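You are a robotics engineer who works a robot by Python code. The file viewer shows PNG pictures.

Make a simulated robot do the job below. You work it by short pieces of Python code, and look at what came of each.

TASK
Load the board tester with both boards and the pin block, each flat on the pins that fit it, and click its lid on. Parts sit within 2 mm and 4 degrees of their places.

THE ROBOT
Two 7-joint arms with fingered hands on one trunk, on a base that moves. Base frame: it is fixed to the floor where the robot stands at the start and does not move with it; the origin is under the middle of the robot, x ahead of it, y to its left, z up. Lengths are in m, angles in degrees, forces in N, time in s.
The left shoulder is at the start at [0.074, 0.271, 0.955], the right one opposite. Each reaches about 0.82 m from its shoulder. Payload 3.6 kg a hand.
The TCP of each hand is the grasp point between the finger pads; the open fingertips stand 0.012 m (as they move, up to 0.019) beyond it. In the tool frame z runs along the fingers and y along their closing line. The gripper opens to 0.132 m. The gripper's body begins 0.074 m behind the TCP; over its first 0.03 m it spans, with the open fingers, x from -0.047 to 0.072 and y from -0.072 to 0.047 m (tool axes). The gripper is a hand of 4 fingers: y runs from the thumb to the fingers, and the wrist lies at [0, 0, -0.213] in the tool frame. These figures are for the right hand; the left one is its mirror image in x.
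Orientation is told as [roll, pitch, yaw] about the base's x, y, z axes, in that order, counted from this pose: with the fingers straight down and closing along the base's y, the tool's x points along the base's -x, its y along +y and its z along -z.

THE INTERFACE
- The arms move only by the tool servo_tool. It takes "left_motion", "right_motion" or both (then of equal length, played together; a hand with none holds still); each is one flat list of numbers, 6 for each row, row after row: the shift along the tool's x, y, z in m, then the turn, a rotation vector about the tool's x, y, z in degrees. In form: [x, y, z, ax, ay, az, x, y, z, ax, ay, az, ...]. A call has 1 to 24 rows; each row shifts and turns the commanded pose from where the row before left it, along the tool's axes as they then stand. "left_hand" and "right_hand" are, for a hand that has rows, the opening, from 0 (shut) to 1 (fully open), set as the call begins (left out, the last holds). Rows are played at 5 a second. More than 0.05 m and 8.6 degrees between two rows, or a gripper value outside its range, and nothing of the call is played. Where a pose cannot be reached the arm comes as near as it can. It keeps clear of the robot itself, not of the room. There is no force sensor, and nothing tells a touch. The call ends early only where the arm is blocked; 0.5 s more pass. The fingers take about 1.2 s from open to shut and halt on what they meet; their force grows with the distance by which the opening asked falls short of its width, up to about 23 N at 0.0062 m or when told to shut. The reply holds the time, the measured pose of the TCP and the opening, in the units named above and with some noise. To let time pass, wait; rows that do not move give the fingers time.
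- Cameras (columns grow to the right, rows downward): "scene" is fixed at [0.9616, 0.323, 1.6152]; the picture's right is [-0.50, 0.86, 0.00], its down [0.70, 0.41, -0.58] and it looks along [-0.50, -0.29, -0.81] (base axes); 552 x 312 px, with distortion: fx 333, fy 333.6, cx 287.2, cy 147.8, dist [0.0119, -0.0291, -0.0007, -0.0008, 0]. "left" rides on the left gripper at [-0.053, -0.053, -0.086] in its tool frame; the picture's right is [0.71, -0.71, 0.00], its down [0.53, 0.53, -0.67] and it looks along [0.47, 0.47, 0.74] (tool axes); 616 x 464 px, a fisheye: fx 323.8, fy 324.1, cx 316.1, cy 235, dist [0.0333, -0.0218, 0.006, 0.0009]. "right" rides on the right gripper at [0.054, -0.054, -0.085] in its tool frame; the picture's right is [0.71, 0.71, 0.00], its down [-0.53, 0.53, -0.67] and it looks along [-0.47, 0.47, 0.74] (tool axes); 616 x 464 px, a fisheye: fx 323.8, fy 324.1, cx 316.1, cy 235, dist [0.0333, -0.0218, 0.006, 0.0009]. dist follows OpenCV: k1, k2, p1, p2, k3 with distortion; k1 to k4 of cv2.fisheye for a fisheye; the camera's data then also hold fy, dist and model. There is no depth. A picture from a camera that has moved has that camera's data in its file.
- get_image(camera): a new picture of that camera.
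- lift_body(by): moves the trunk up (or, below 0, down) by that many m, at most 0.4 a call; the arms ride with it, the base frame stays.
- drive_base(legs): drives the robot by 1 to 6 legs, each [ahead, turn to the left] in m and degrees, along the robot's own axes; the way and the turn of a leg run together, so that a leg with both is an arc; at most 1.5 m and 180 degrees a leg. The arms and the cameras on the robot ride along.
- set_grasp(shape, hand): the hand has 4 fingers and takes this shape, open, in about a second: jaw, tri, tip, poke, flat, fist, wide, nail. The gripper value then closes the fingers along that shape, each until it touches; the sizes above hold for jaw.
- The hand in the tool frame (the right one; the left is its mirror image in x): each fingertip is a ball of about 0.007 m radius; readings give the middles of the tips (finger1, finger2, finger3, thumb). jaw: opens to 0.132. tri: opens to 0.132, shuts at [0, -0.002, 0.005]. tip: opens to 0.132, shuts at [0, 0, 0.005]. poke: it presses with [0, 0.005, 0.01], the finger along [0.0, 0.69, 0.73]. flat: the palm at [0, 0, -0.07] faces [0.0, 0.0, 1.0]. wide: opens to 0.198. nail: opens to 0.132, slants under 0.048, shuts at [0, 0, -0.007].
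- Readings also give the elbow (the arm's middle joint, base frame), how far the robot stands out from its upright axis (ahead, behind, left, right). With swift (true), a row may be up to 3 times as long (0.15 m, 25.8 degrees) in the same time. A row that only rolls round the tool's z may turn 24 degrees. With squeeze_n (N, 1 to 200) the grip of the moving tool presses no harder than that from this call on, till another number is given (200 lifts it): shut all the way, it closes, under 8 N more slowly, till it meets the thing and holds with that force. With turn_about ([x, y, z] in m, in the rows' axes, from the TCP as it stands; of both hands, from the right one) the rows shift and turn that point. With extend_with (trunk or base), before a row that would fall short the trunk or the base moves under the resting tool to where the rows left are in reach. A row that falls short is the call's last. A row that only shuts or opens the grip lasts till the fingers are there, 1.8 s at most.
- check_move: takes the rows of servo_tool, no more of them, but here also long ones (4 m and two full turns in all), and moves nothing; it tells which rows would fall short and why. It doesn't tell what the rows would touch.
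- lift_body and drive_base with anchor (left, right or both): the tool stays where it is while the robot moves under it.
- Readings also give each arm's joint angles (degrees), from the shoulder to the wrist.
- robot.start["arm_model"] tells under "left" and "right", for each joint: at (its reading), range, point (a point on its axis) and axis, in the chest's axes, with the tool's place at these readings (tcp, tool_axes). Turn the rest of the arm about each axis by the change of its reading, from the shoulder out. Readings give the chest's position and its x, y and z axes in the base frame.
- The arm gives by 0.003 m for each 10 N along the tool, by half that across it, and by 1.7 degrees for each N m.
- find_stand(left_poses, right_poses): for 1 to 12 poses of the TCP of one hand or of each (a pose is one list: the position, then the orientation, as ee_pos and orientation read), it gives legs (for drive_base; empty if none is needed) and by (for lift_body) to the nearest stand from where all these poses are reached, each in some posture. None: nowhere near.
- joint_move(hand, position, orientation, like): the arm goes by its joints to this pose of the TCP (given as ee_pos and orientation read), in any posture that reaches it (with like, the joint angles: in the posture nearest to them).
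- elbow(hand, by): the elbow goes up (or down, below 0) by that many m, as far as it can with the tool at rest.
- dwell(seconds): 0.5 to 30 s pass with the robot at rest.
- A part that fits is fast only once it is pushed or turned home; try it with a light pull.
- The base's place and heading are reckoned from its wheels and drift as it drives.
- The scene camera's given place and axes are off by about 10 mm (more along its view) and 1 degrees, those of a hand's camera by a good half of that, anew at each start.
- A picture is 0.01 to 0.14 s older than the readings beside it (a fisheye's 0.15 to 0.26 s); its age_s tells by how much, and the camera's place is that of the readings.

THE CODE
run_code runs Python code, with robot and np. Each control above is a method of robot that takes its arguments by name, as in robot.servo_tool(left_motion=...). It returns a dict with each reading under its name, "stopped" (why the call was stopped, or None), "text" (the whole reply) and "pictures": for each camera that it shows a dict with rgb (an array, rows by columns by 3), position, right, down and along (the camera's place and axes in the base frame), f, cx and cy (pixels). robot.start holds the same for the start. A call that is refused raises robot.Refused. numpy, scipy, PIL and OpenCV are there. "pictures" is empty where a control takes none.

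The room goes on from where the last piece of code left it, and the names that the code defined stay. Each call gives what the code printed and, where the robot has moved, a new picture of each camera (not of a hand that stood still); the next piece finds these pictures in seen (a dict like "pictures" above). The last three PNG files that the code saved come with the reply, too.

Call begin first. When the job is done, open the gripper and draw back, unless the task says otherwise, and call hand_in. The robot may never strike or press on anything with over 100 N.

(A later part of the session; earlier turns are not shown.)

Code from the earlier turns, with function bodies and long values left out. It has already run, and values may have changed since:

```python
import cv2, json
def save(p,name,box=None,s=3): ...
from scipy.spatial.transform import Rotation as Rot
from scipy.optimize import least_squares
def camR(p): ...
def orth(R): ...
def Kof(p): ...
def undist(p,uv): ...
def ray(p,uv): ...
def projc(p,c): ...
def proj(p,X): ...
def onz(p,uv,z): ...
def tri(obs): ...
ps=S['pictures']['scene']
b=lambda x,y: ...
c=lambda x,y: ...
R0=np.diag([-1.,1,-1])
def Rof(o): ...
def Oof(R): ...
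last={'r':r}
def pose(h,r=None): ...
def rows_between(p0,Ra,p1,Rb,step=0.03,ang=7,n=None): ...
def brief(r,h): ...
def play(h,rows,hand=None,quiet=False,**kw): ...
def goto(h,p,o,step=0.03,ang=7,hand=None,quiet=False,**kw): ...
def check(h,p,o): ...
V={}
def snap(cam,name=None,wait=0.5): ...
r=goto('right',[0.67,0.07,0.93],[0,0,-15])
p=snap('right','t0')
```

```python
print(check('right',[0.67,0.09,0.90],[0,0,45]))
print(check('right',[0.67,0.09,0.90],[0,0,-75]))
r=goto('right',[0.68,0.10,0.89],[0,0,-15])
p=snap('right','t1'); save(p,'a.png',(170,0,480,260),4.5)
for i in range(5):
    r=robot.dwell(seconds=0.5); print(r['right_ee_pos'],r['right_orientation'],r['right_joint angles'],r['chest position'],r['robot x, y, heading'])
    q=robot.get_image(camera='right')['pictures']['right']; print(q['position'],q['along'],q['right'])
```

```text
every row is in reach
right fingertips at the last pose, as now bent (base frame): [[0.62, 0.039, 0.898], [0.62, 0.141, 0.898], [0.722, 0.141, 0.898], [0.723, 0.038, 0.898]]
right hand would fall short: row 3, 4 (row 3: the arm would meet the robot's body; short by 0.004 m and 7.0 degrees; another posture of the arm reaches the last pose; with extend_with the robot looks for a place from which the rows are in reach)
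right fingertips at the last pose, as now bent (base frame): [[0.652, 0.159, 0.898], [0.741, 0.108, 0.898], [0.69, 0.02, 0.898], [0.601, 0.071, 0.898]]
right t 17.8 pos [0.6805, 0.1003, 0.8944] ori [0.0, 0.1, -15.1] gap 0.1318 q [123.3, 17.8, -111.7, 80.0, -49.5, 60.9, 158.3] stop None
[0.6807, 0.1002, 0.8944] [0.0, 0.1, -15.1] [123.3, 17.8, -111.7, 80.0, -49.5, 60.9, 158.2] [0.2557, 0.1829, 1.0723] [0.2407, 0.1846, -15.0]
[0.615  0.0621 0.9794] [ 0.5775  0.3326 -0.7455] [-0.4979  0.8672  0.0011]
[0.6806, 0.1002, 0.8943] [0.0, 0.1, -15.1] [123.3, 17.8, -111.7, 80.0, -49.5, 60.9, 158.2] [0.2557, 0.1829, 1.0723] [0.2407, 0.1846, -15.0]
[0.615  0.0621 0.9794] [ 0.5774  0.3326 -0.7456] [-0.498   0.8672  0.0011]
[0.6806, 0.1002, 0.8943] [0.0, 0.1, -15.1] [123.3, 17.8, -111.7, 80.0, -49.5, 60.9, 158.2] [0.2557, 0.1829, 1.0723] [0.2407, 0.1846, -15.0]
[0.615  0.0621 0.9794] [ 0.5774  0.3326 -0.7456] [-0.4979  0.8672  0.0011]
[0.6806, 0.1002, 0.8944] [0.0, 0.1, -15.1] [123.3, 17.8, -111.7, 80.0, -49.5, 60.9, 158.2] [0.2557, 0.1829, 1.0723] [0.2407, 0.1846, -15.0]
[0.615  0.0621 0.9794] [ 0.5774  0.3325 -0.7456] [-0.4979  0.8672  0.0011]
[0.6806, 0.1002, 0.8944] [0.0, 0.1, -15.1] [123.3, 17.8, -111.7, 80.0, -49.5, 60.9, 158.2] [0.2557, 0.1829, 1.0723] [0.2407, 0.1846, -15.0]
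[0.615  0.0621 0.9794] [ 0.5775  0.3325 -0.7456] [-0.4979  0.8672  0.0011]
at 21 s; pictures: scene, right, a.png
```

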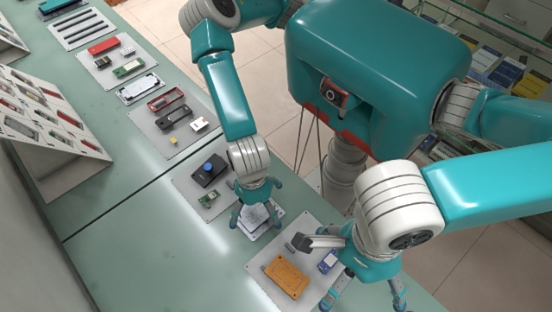

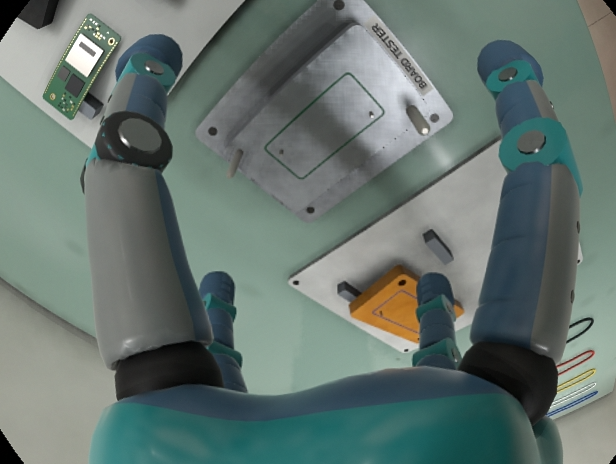

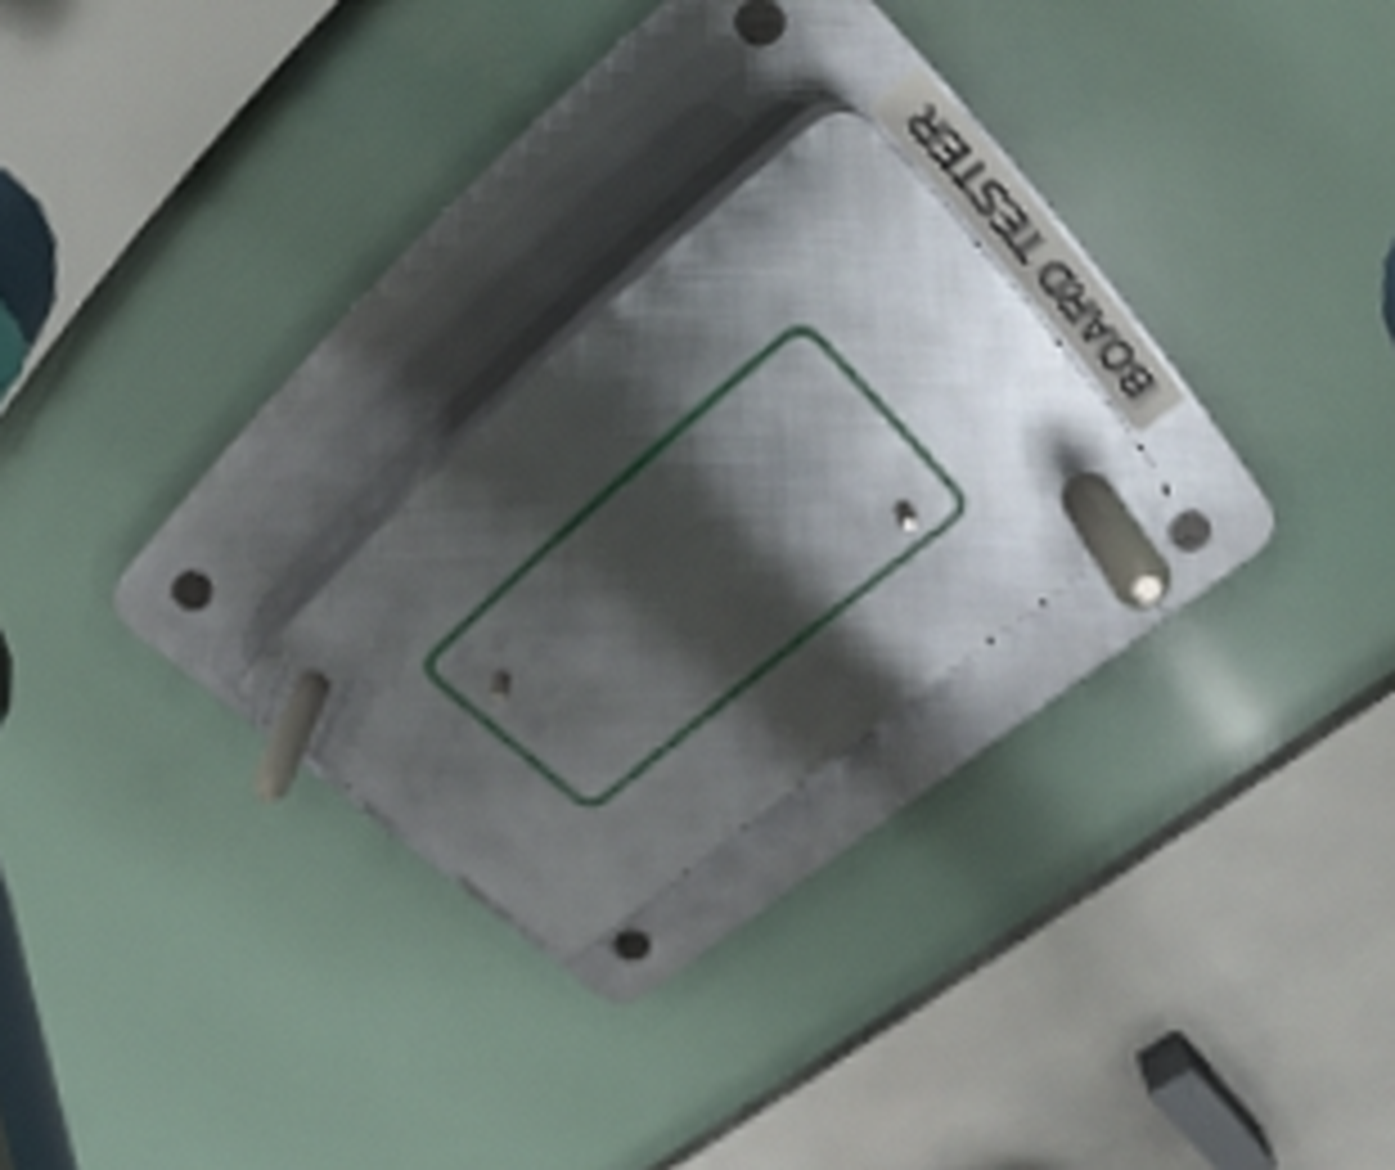

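```python
last['r']=r
ims=[]
for n,(pp,o) in {'t2':([0.675,0.085,0.885],[0,0,20]),'t3':([0.675,0.085,0.885],[0,0,60]),'t4':([0.675,0.085,0.885],[0,0,105])}.items():
    goto('right',pp,o); p=snap('right',n); brief(last['r'],'right'); print(last['r']['chest position'],last['r']['right_elbow'])
    save(p,n+'.png',(150,0,500,300),3.5)
```

```text
right t 22.4 pos [0.6766, 0.0834, 0.8832] ori [-0.1, -0.1, 20.4] gap 0.1318 q [118.9, 21.5, -107.6, 83.8, -57.5, 62.3, 126.6] stop None
right t 22.9 pos [0.6767, 0.0836, 0.8832] ori [-0.1, -0.2, 20.3] gap 0.1318 q [118.9, 21.5, -107.6, 83.7, -57.4, 62.3, 126.8] stop None
[0.2557, 0.1829, 1.0723] [0.5095, -0.1212, 1.2176]
right t 24.6 pos [0.6741, 0.0854, 0.886] ori [0.2, 0.0, 59.8] gap 0.1318 q [114.9, 22.7, -101.7, 83.9, -62.9, 66.8, 89.9] stop None
right t 25.1 pos [0.6741, 0.0856, 0.8859] ori [0.3, 0.0, 59.6] gap 0.1318 q [114.9, 22.7, -101.8, 83.9, -62.9, 66.7, 90.0] stop None
[0.2557, 0.1829, 1.0723] [0.5163, -0.1346, 1.203]
right t 26.8 pos [0.6749, 0.0854, 0.8851] ori [-0.2, 0.3, 105.6] gap 0.1318 q [110.9, 23.4, -96.3, 84.2, -68.9, 70.9, 46.4] stop None
right t 27.3 pos [0.6751, 0.0854, 0.8851] ori [-0.2, 0.3, 105.5] gap 0.1318 q [110.9, 23.4, -96.3, 84.2, -68.9, 70.9, 46.6] stop None
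[0.2557, 0.1829, 1.0723] [0.5172, -0.1429, 1.1861]
at 27 s; pictures: scene, right, t2.png, t3.png, t4.png
```

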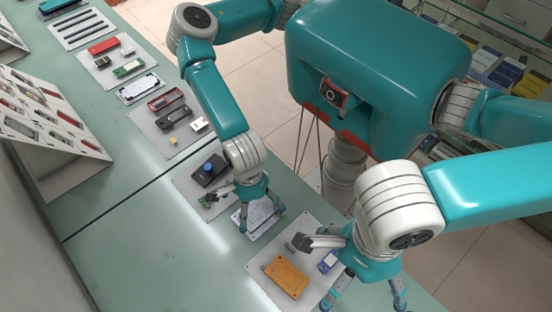

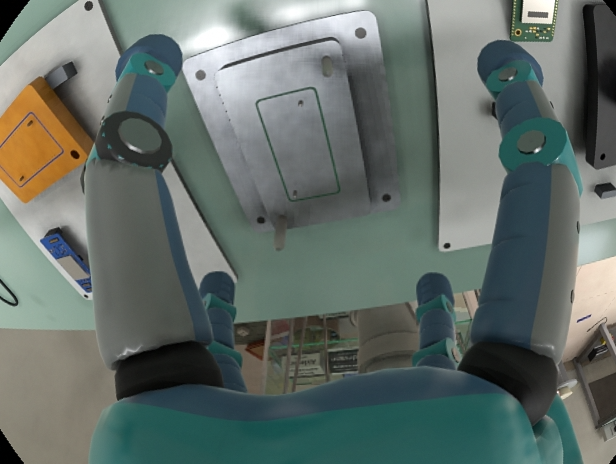

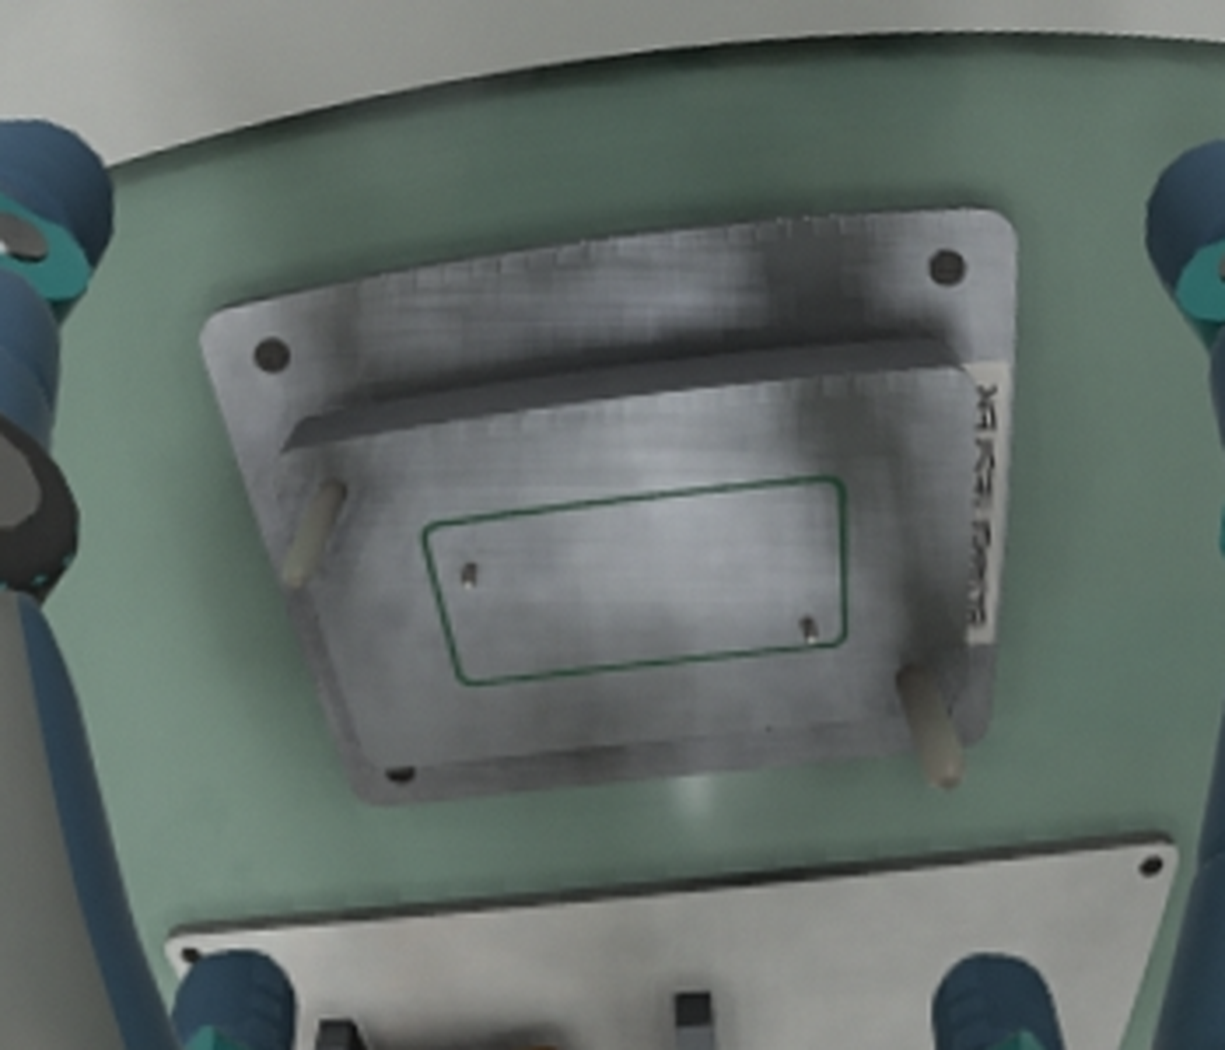

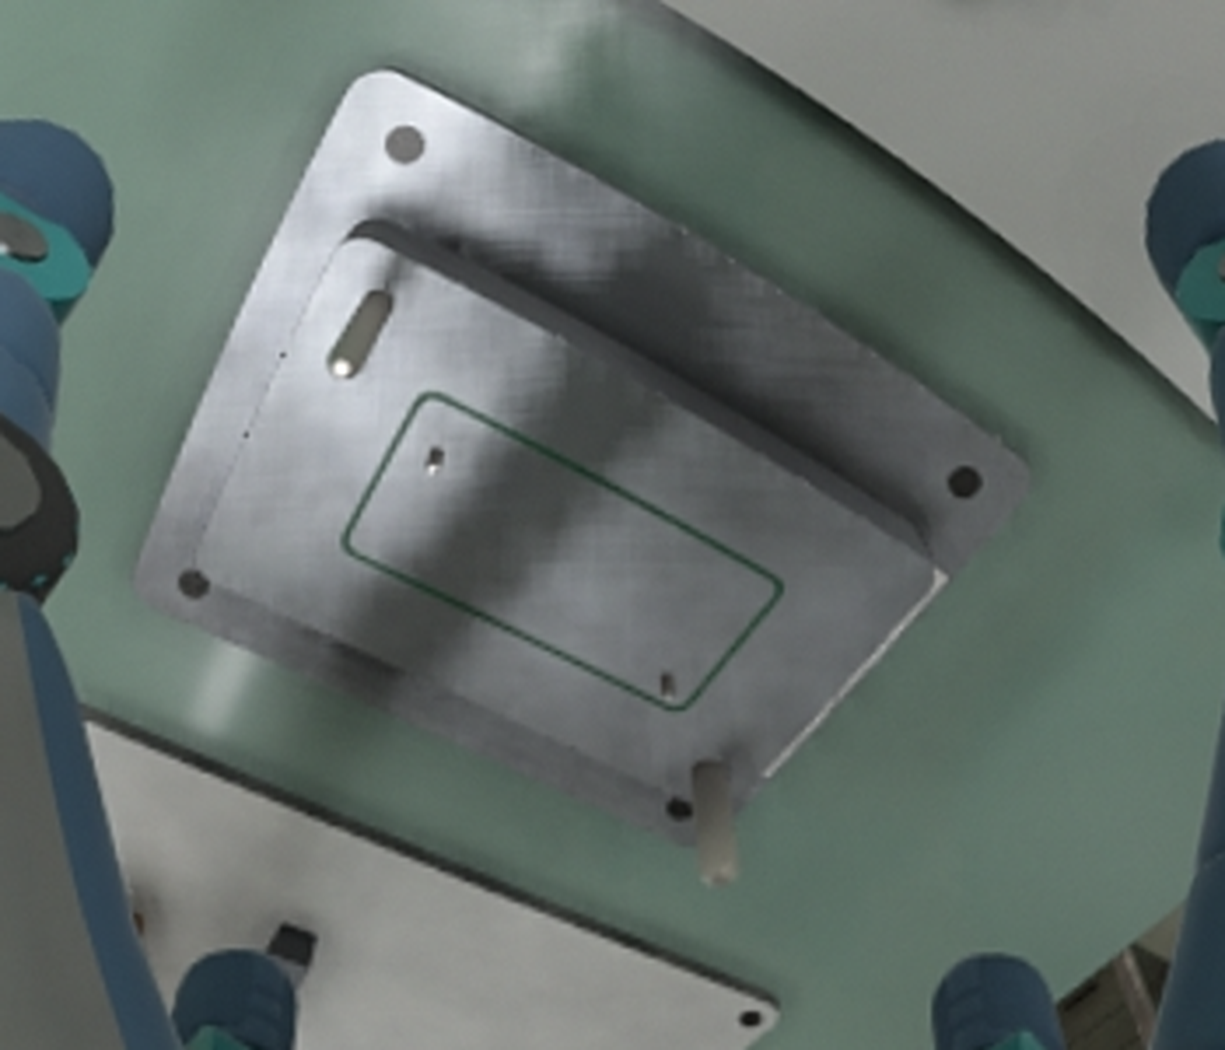

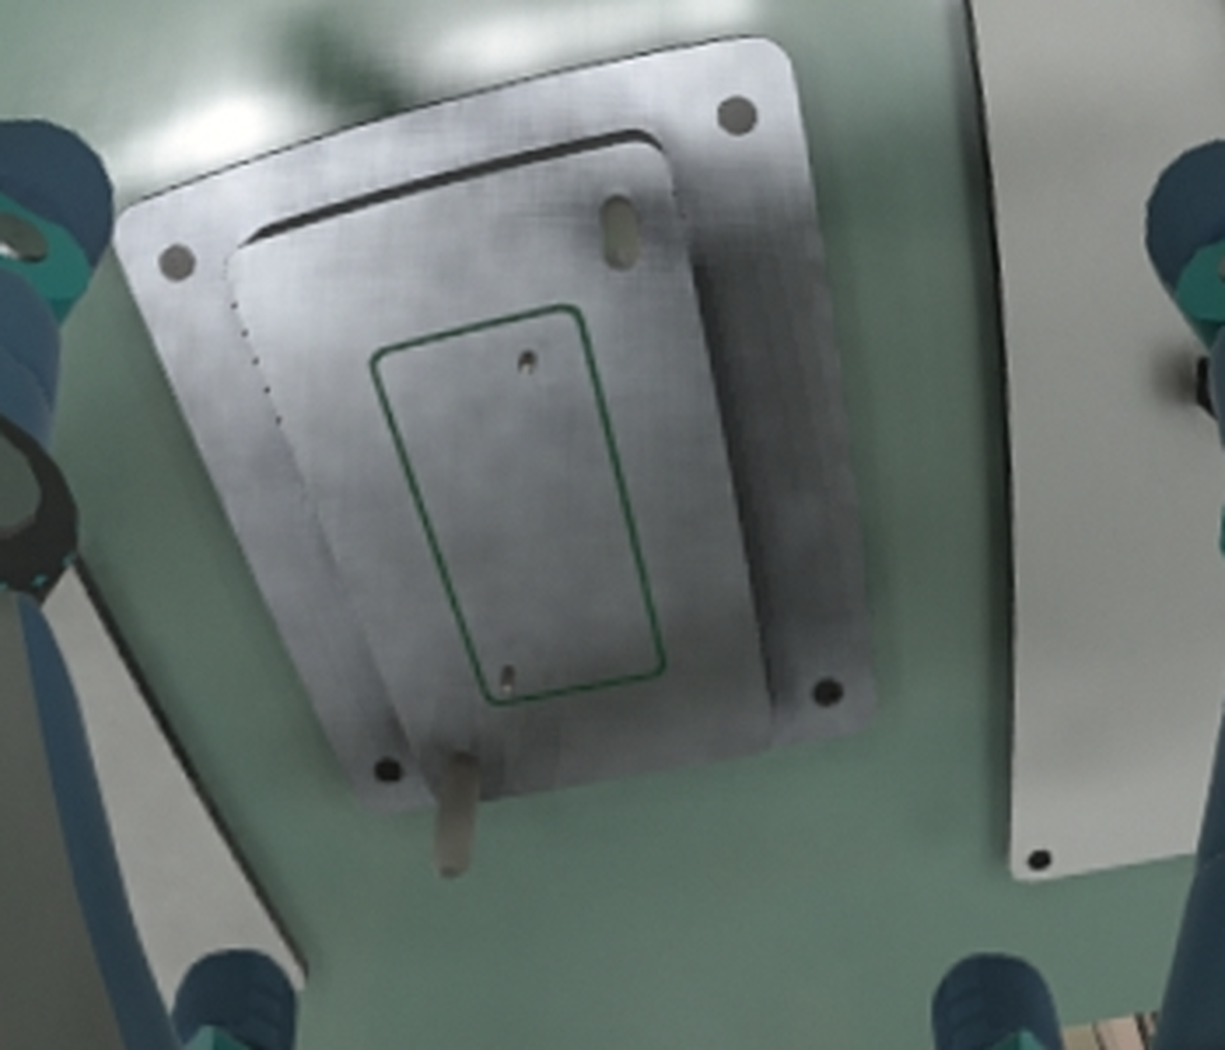

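```python
for n,(pp,o) in {'t5':([0.675,0.085,0.885],[0,0,150]),'t6':([0.675,0.08,0.885],[0,0,195]),'g0':([0.70,-0.04,0.90],[0,0,165])}.items():
    goto('right',pp,o); p=snap('right',n); brief(last['r'],'right')
    save(p,n+'.png',(150,0,500,300),3.5)
```

```text
right t 29.1 pos [0.6746, 0.0849, 0.8844] ori [0.0, -0.1, 149.8] gap 0.1318 q [107.8, 23.5, -92.5, 83.8, -72.2, 73.8, 2.9] stop None
right t 29.6 pos [0.6741, 0.085, 0.8844] ori [0.1, -0.1, 149.8] gap 0.1318 q [107.8, 23.5, -92.5, 83.9, -72.2, 73.8, 2.9] stop None
right t 31.5 pos [0.6765, 0.0803, 0.8856] ori [0.0, 0.0, -164.9] gap 0.1318 q [104.6, 24.5, -88.4, 84.5, -75.9, 77.1, -41.8] stop None
right t 32.0 pos [0.6764, 0.0803, 0.8858] ori [0.0, 0.0, -165.0] gap 0.1318 q [104.7, 24.5, -88.4, 84.5, -75.9, 77.1, -41.6] stop None
right t 33.4 pos [0.6993, -0.0403, 0.8971] ori [-0.4, -0.1, 165.1] gap 0.1318 q [103.5, 39.5, -92.0, 86.0, -73.2, 76.7, -26.0] stop None
right t 34.0 pos [0.6989, -0.0404, 0.8976] ori [-0.3, 0.0, 165.2] gap 0.1318 q [103.6, 39.5, -92.0, 86.1, -73.3, 76.7, -26.0] stop None
at 34 s; pictures: scene, right, t5.png, t6.png, g0.png
```

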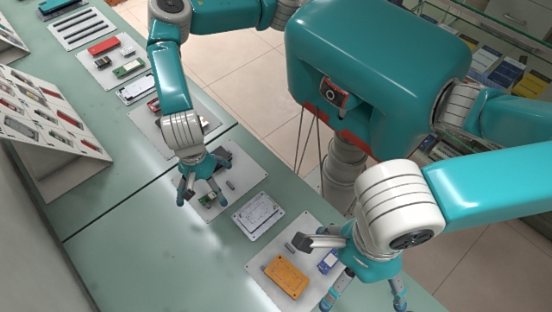

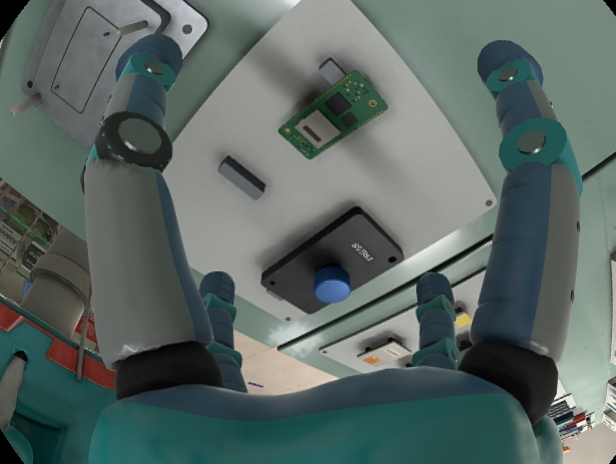

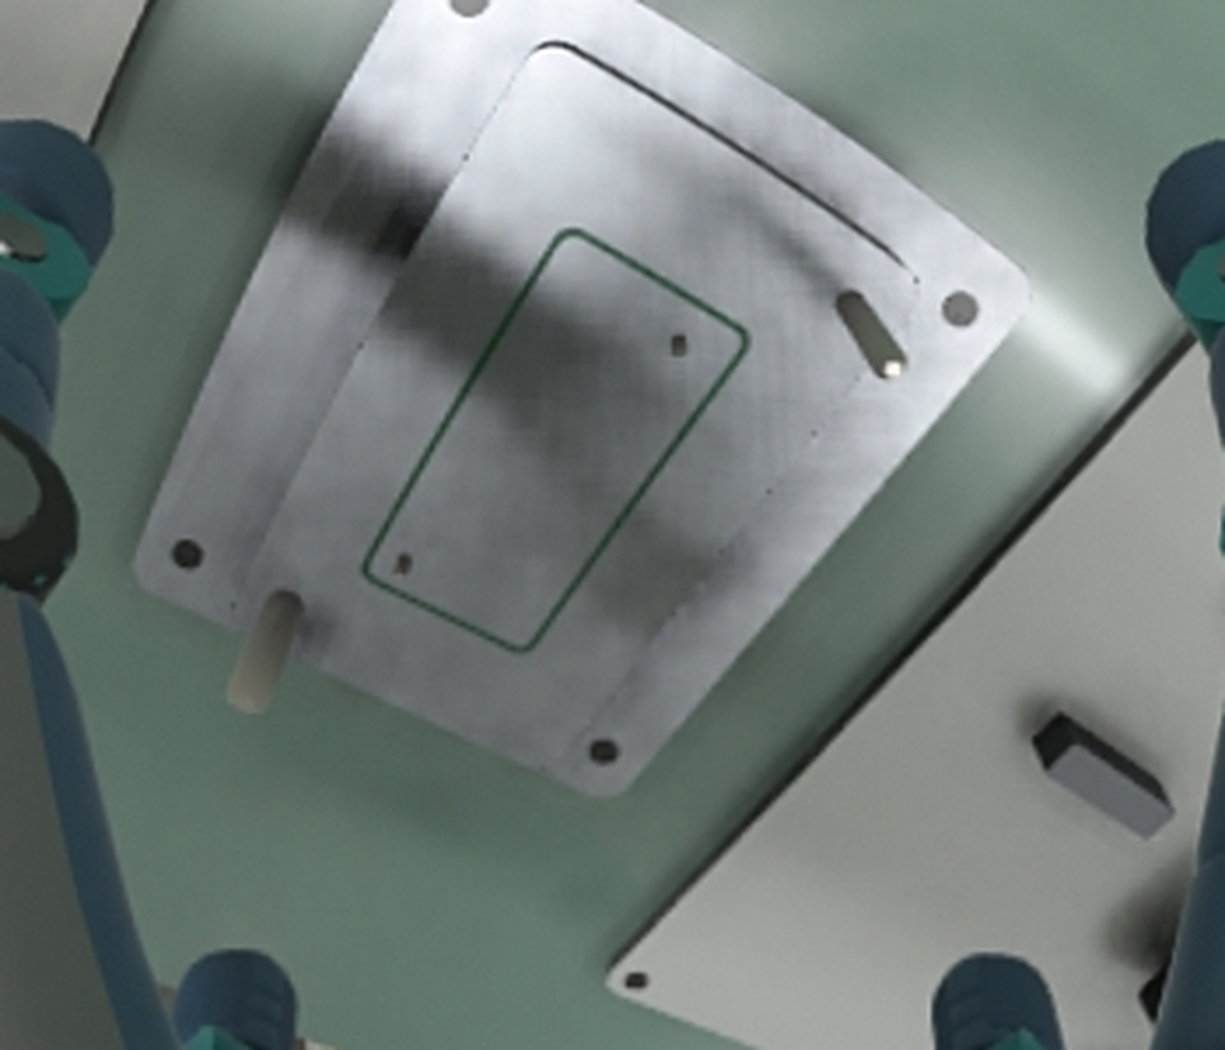

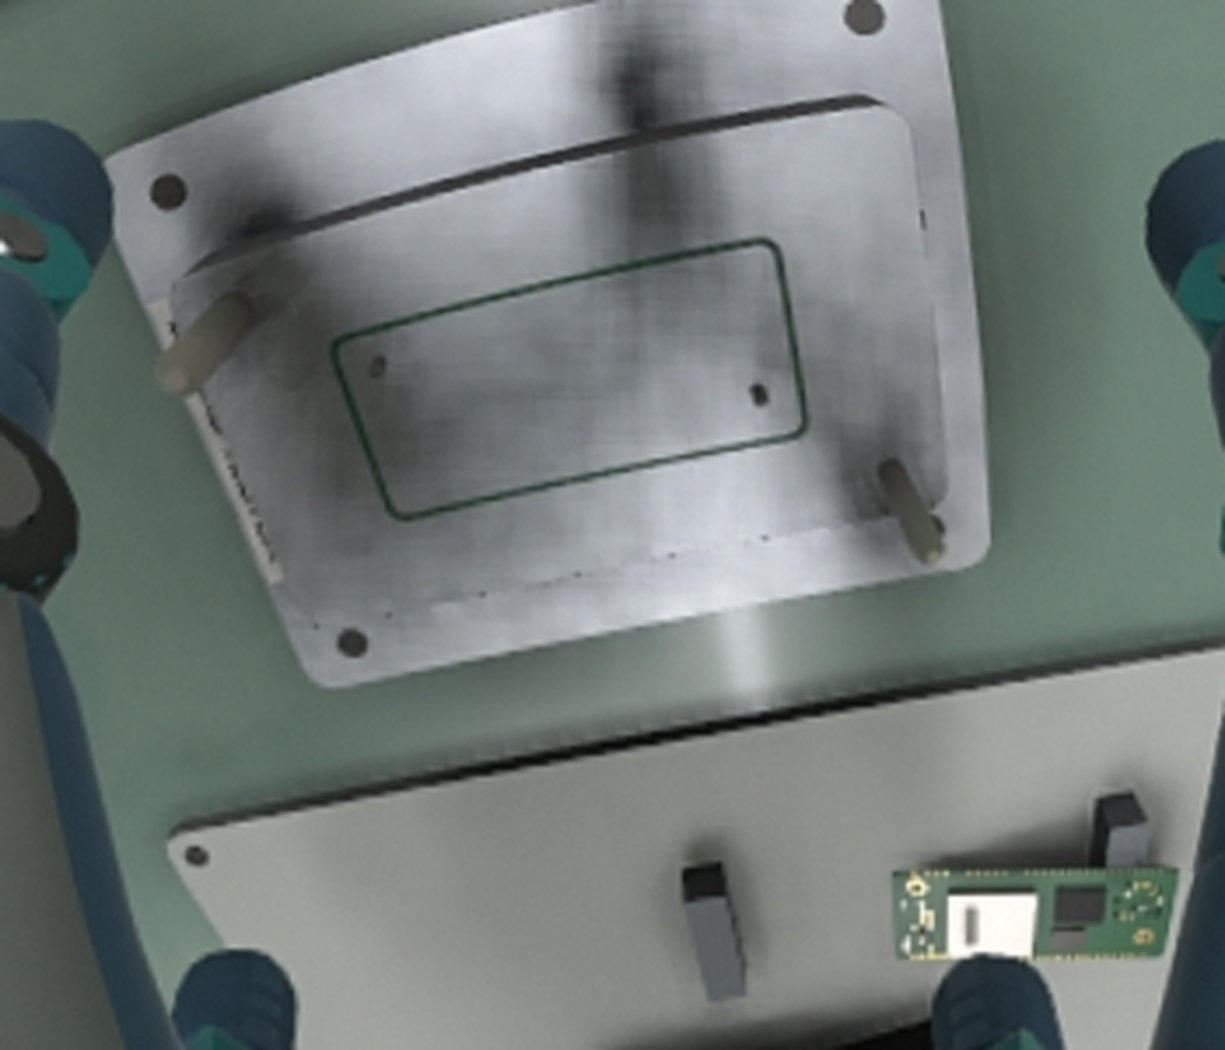

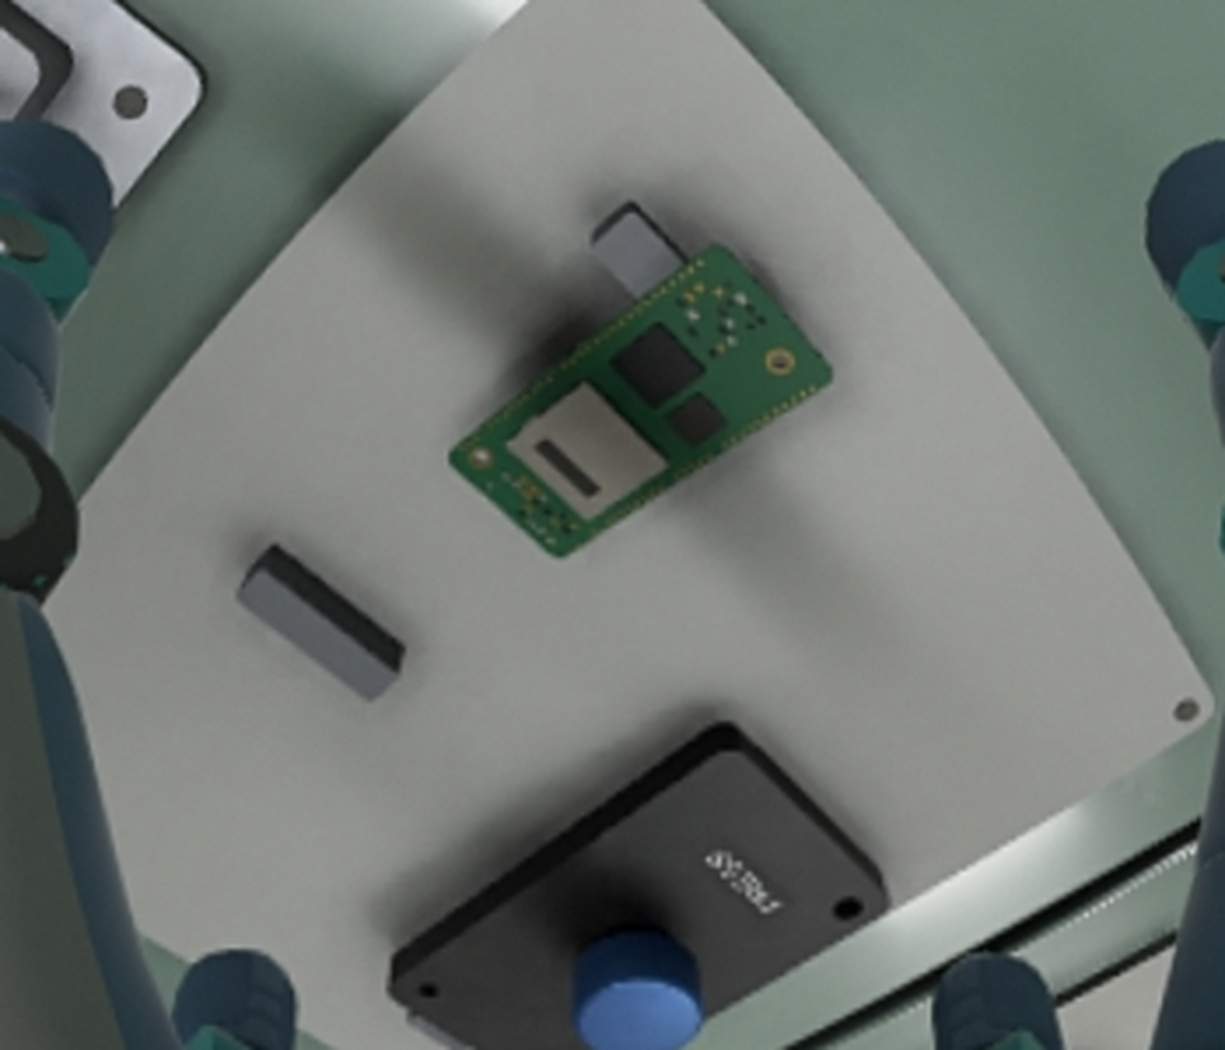

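```python
from scipy import ndimage as ndi
def blob(p,uv,rad=8,minc=18):
    g=p['rgb'].astype(float).mean(2); u,v=uv; H,W=g.shape
    for it in range(2):
        x0,y0=int(round(u)),int(round(v))
        if x0-rad<0 or y0-rad<0 or x0+rad>=W or y0+rad>=H: return None
        w=g[y0-rad:y0+rad+1,x0-rad:x0+rad+1]
        sm=ndi.gaussian_filter(w,1.0)
        yy,xx=np.mgrid[-rad:rad+1,-rad:rad+1]; rr=np.hypot(xx,yy)
        if it==0:
            k=np.argmin(np.where(rr<=rad*0.6,sm,999)); u=x0+xx.flat[k]; v=y0+yy.flat[k]
        lo=w[rr<=1.5].mean() if it else sm.flat[k]
        w4=cv2.resize(w,None,fx=4,fy=4,interpolation=cv2.INTER_CUBIC)
        bg=np.median(w[(rr>rad-2)&(rr<=rad)])
        if bg-lo<minc: return None
        lab,n=ndi.label(w4<(bg+lo)/2)
        l=lab[int((v-y0+rad+0.5)*4),int((u-x0+rad+0.5)*4)]
        if l==0: return None
        m=lab==l
        if it==1 and (m[0].any() or m[-1].any() or m[:,0].any() or m[:,-1].any()): return None
        cy,cx=ndi.center_of_mass(m); u=x0-rad+(cx+0.5)/4-0.5; v=y0-rad+(cy+0.5)/4-0.5
    return np.array([u,v])
f35=lambda x,y:(150+x/3.5-0.5,y/3.5-0.5)
f25=lambda x,y:(x/2.5-0.5,y/2.5-0.5)
f45=lambda x,y:(170+x/4.5-0.5,y/4.5-0.5)
O={'t0':{'A':f25(929,119),'B':f25(1105,340),'C':f25(660,358),'D':f25(850,522),'R3':f25(436,409),'R4':f25(45,105),'L3':f25(806,677)},
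't1':{'B':f45(1189,530),'C':f45(191,590),'D':f45(631,944),'L3':(294,282)},
't2':{'A':f35(947,268),'C':f35(271,355),'L1':f35(1151,865)},
't3':{'A':f35(964,481),'C':f35(404,144),'D':f35(193,583),'B':f35(679,808),'L1':f35(750,1018)},
't4':{'A':f35(827,691),'C':f35(737,115),'D':f35(177,262),'B':f35(388,769),'R2':f35(1039,859),'L3':(89,5)},
't5':{'A':f35(603,751),'C':f35(959,308),'B':f35(187,553),'R2':f35(636,980)},
't6':{'A':f35(352,642),'B':f35(168,191),'R2':f35(196,855)},
'g0':{'C':f35(129,102),'R4':f35(1186,710)}}
for v in O:
    for k in list(O[v]):
        q=blob(V[v],O[v][k],8 if k in 'ABCD' else 5)
        if q is None: print('drop',v,k); del O[v][k]
        else:
            d=q-O[v][k]
            if np.abs(d).max()>0.8: print(v,k,d)
            O[v][k]=q
CAL={'right':np.zeros(6),'left':np.zeros(6)}
def fixcam(p,c=None,d=None):
    c=CAL[p['cam']] if c is None else c
    R=orth(camR(p)); q=dict(p); pos=p['position']+R@c[:3]; R=R@Rot.from_rotvec(c[3:6]).as_matrix()
    if d is not None:
        pos=pos+d[:3]; R=Rot.from_rotvec(d[3:]).as_matrix()@R
    q['position']=pos; q['right'],q['down'],q['along']=R.T
    return q
def BA(O,perview=False,sp=0.0005,sr=0.002,verbose=True):
    names=sorted({k for v in O for k in O[v]}); names=[k for k in names if sum(k in O[v] for v in O)>=2]
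    X0=[tri([(fixcam(V[v]),O[v][k]) for v in O if k in O[v]])[0] for k in names]
    cams=sorted({V[v]['cam'] for v in O}); vs=list(O)
    x0=np.r_[np.concatenate([CAL[c] for c in cams]),np.ravel(X0),np.zeros(6*len(vs) if perview else 0)]
    nc=6*len(cams);nx=nc+3*len(names)
    def res(x,det=False):
        X=dict(zip(names,x[nc:nx].reshape(-1,3))); out=[];D={}
        for i,v in enumerate(vs):
            j=cams.index(V[v]['cam']); d=x[nx+6*i:nx+6*i+6] if perview else None
            q=fixcam(V[v],x[6*j:6*j+6],d); ks=[k for k in O[v] if k in X]
            if ks:
                e=proj(q,np.array([X[k] for k in ks]))-np.array([O[v][k] for k in ks]); out.append(e.ravel()/0.25); D[v]=dict(zip(ks,np.round(e,2).tolist()))
            if perview: out.append(np.r_[d[:3]/sp,d[3:]/sr])
        for j in range(len(cams)): out.append(np.r_[x[6*j:6*j+3]/0.006,x[6*j+3:6*j+6]/0.012])
        return D if det else np.concatenate(out)
    s=least_squares(res,x0,x_scale=1e-3,loss='soft_l1',f_scale=2)
    x=s.x; D=res(x,True); e=np.array([ee for v in D for ee in D[v].values()])
    sd=np.sqrt(np.diag(np.linalg.inv(s.jac.T@s.jac)))
    if verbose:
        print('rms px',np.sqrt((e**2).mean()))
        for j,c in enumerate(cams): print(c,'mm',x[6*j:6*j+3]*1000,'deg',np.degrees(x[6*j+3:6*j+6]),'sd',sd[6*j:6*j+3]*1000)
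    return {c:x[6*j:6*j+6] for j,c in enumerate(cams)},dict(zip(names,x[nc:nx].reshape(-1,3))),D,(dict(zip(vs,x[nx:].reshape(-1,6))) if perview else None)
c,X,D,_=BA(O)
for k in X: print(k,X[k])
for v in D: print(v,D[v])
c2,X2,D2,PV=BA(O,True)
for v in PV: print(v,PV[v][:3]*1000,np.degrees(PV[v][3:]))
for k in X2: print(k,X2[k])
```

```text
t1 L3 [1.5162 0.179 ]
rms px 0.7351344960432257
right mm [-3.3685 -0.5184 10.5667] deg [-0.9499 -0.53   -0.3869] sd [0.2387 4.2574 4.808 ]
A [0.6233 0.0741 0.8103]
B [0.6454 0.1474 0.8105]
C [0.7128 0.0476 0.8111]
D [0.734  0.1201 0.8121]
L1 [0.6093 0.2082 0.8075]
L3 [0.8013 0.1444 0.8127]
R2 [0.5637 0.05   0.8087]
R4 [ 0.7117 -0.1626  0.8106]
t0 {'A': [1.65, 0.17], 'B': [0.5, 0.56], 'C': [0.45, 0.69], 'D': [-0.36, 0.43], 'R4': [-0.04, -0.0], 'L3': [-0.41, -0.15]}
t1 {'B': [0.99, 0.08], 'C': [1.22, 0.28], 'D': [0.16, 0.14], 'L3': [-0.21, -0.46]}
t2 {'A': [-1.2, -1.52], 'C': [-2.45, -1.16], 'L1': [-0.08, -0.32]}
t3 {'A': [1.48, 0.13], 'C': [0.72, -0.62], 'D': [0.84, -0.75], 'B': [1.14, -1.03], 'L1': [-0.05, 0.38]}
t4 {'A': [-1.32, -0.23], 'C': [-1.51, -0.45], 'D': [-0.27, 0.14], 'B': [-0.82, -0.5], 'R2': [-0.06, -0.74], 'L3': [-0.45, 0.26]}
t5 {'A': [-0.85, 0.29], 'C': [-0.07, 1.11], 'B': [-0.05, 0.23], 'R2': [-0.42, 0.24]}
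t6 {'A': [0.8, 0.21], 'B': [0.96, 0.27], 'R2': [0.03, 0.25]}
g0 {'C': [-0.15, 0.09], 'R4': [-0.02, -0.02]}
rms px 0.07198484689028785
right mm [-3.3652  5.3226  5.3016] deg [-0.6464 -0.4673 -0.423 ] sd [0.5091 4.5612 5.095 ]
t0 [0.0725 0.3239 0.2272] [ 0.0522 -0.0087 -0.0444]
t1 [-0.1993  0.365  -0.2235] [0.0607 0.0177 0.0275]
t2 [ 0.4301 -0.8587 -0.1727] [-0.1101 -0.0575 -0.0384]
t3 [-0.309  -0.2515  0.1042] [-0.0578  0.0507  0.0346]
t4 [ 0.2626  0.3447 -0.1514] [ 0.0925 -0.05    0.0239]
t5 [-0.4341  0.1142 -0.0898] [-0.0076  0.0461 -0.0668]
t6 [ 0.2417 -0.2304  0.3118] [-0.0396 -0.0115  0.0612]
g0 [-0.0676  0.0296  0.0046] [0.008  0.0103 0.002 ]
A [0.6236 0.0738 0.8179]
B [0.6453 0.1473 0.8182]
C [0.7126 0.0477 0.8183]
D [0.7341 0.1211 0.8183]
L1 [0.6107 0.2026 0.818 ]
L3 [0.8023 0.1461 0.8185]
R2 [0.5659 0.0505 0.8177]
R4 [ 0.7119 -0.1625  0.818 ]
at 34 s; pictures: none, as the robot has not moved
```

```python
CAL['right']=c2['right']; W=dict(X2)
def auto(v,W,keys=None):
    q=fixcam(V[v]); o={}
    for k in (keys or W):
        X=W[k]; dist=np.linalg.norm(X-q['position'])
        cc=(X-q['position'])@camR(q)
        if cc[2]<0.02: continue
        uv=proj(q,X)[0]
        rad=int(max(4,round((0.0028 if k in 'ABCD' else 0.002)*324/dist*1.2+2)))
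        if not(0<uv[0]<615 and 0<uv[1]<463): continue
        b_=blob(V[v],uv,rad)
        if b_ is not None and np.linalg.norm(b_-uv)<5: o[k]=b_
    return o
def tiltR(yaw,t,side=0):
    # tilt so the camera looks more straight down (t>0)
    R=Rof([0,0,yaw]); ax=np.array([1,1,0])/np.sqrt(2); ax2=np.array([-1,1,0])/np.sqrt(2)
    return R@Rot.from_rotvec(np.radians(t)*ax+np.radians(side)*ax2).as_matrix()
Rt=tiltR(120,30); print(Rt@np.array([-0.47,0.47,0.74]))
for n,(pp,R) in {'t7':([0.68,0.09,0.92],tiltR(120,30)),'t8':([0.68,0.09,0.91],tiltR(60,30)),'t9':([0.67,0.07,0.92],tiltR(40,-15))}.items():
    print(check('right',pp,R))
```

```text
[-0.1986  0.0532 -0.9732]
every row is in reach
right fingertips at the last pose, as now bent (base frame): [[0.712, 0.029, 0.942], [0.627, 0.052, 0.891], [0.654, 0.15, 0.891], [0.74, 0.128, 0.942]]
every row is in reach
right fingertips at the last pose, as now bent (base frame): [[0.644, 0.032, 0.932], [0.621, 0.117, 0.881], [0.719, 0.143, 0.881], [0.743, 0.058, 0.933]]
every row is in reach
right fingertips at the last pose, as now bent (base frame): [[0.616, 0.027, 0.903], [0.624, 0.125, 0.929], [0.726, 0.116, 0.929], [0.718, 0.017, 0.903]]
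at 34 s; pictures: scene
```

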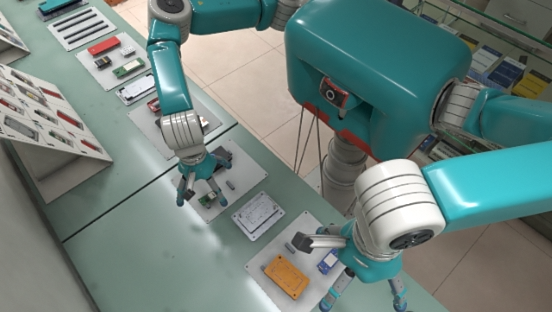

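```python
goto('right',[0.69,0.0,0.93],[0,0,150])
for n,(pp,R) in {'t7':([0.68,0.09,0.92],tiltR(120,30)),'t8':([0.68,0.09,0.92],tiltR(60,30)),'t9':([0.68,0.08,0.92],tiltR(10,30)),'t10':([0.67,0.07,0.92],tiltR(40,-15))}.items():
    goto('right',pp,R,quiet=True); p=snap('right',n,1.0); brief(last['r'],'right')
    O[n]=auto(n,W); print(n,list(O[n]))
c2,X2,D2,PV=BA(O,True)
for v in PV: print(v,PV[v][:3]*1000,np.degrees(PV[v][3:]),np.abs(list(D2[v].values())).max())
for k in X2: print(k,X2[k])
save(V['t7'],'a.png',None,2.5)
```

```text
right t 35.1 pos [0.6901, -0.0003, 0.9311] ori [0.2, 0.2, 149.7] gap 0.1318 q [108.6, 36.1, -91.3, 86.2, -69.9, 78.7, -6.4] stop None
right t 37.7 pos [0.6801, 0.0909, 0.9195] ori [-22.3, 20.6, 115.9] gap 0.1318 q [120.3, 24.4, -99.3, 104.8, -99.2, 67.4, 63.7] stop None
t7 ['A', 'B', 'R2']
right t 40.9 pos [0.6796, 0.0895, 0.9212] ori [-22.0, 20.8, 56.1] gap 0.1318 q [115.4, 7.8, -93.3, 73.4, -82.8, 97.2, 99.2] stop None
t8 ['A', 'B', 'D', 'L1', 'R2']
right t 43.4 pos [0.6803, 0.0841, 0.9199] ori [-22.1, 20.6, 28.0] gap 0.1318 q [105.3, 2.3, -80.0, 56.3, -89.1, 113.8, 115.5] stop None
t9 ['A', 'B', 'C', 'D', 'R2']
right t 46.3 pos [0.6704, 0.07, 0.9204] ori [10.4, -10.6, 38.9] gap 0.1318 q [91.0, 33.1, -68.4, 92.5, -82.2, 80.5, 112.4] stop None
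t10 ['A', 'C', 'D', 'L1', 'L3']
rms px 0.13973714820417402
right mm [-3.3513 10.0744  0.5266] deg [-0.5625 -0.5696 -0.3086] sd [0.3959 0.6227 0.8429]
t0 [0.1154 0.577  0.1606] [ 0.0869 -0.022  -0.0131] 0.18
t1 [-0.139   0.5331 -0.2733] [0.0883 0.0016 0.0617] 0.25
t2 [ 0.4187 -0.578  -0.2903] [-0.1188 -0.0676 -0.0037] 0.05
t3 [-0.5014 -0.0676  0.0626] [-0.0485  0.0092  0.0408] 0.18
t4 [ 0.2654  0.3577 -0.2642] [ 0.096  -0.046   0.0297] 0.2
t5 [-0.3659  0.1292 -0.1637] [-0.0103  0.0383 -0.062 ] 0.16
t6 [ 0.4293 -0.1807  0.2476] [-0.0375 -0.031   0.0642] 0.15
g0 [-0.1966  0.1664  0.0968] [0.0304 0.0333 0.0023] 0.03
t7 [-0.2508  0.0634 -0.3685] [ 0.0182  0.0133 -0.0183] 0.15
t8 [-0.2821 -0.0724 -0.2276] [0.0011 0.0603 0.0227] 0.14
t9 [ 0.4385 -0.4755  1.0092] [-0.0556 -0.0558 -0.0325] 0.18
t10 [ 0.0842 -0.4564  0.2682] [-0.034   0.0626 -0.0759] 0.9
A [0.6238 0.0741 0.8248]
B [0.6456 0.1474 0.8251]
C [0.7125 0.0479 0.8253]
D [0.7342 0.121  0.8255]
L1 [0.6111 0.2033 0.8241]
L3 [0.8023 0.146  0.8252]
R2 [0.5663 0.0511 0.8246]
R4 [ 0.7113 -0.1618  0.8251]
at 46 s; pictures: scene, right, a.png
```

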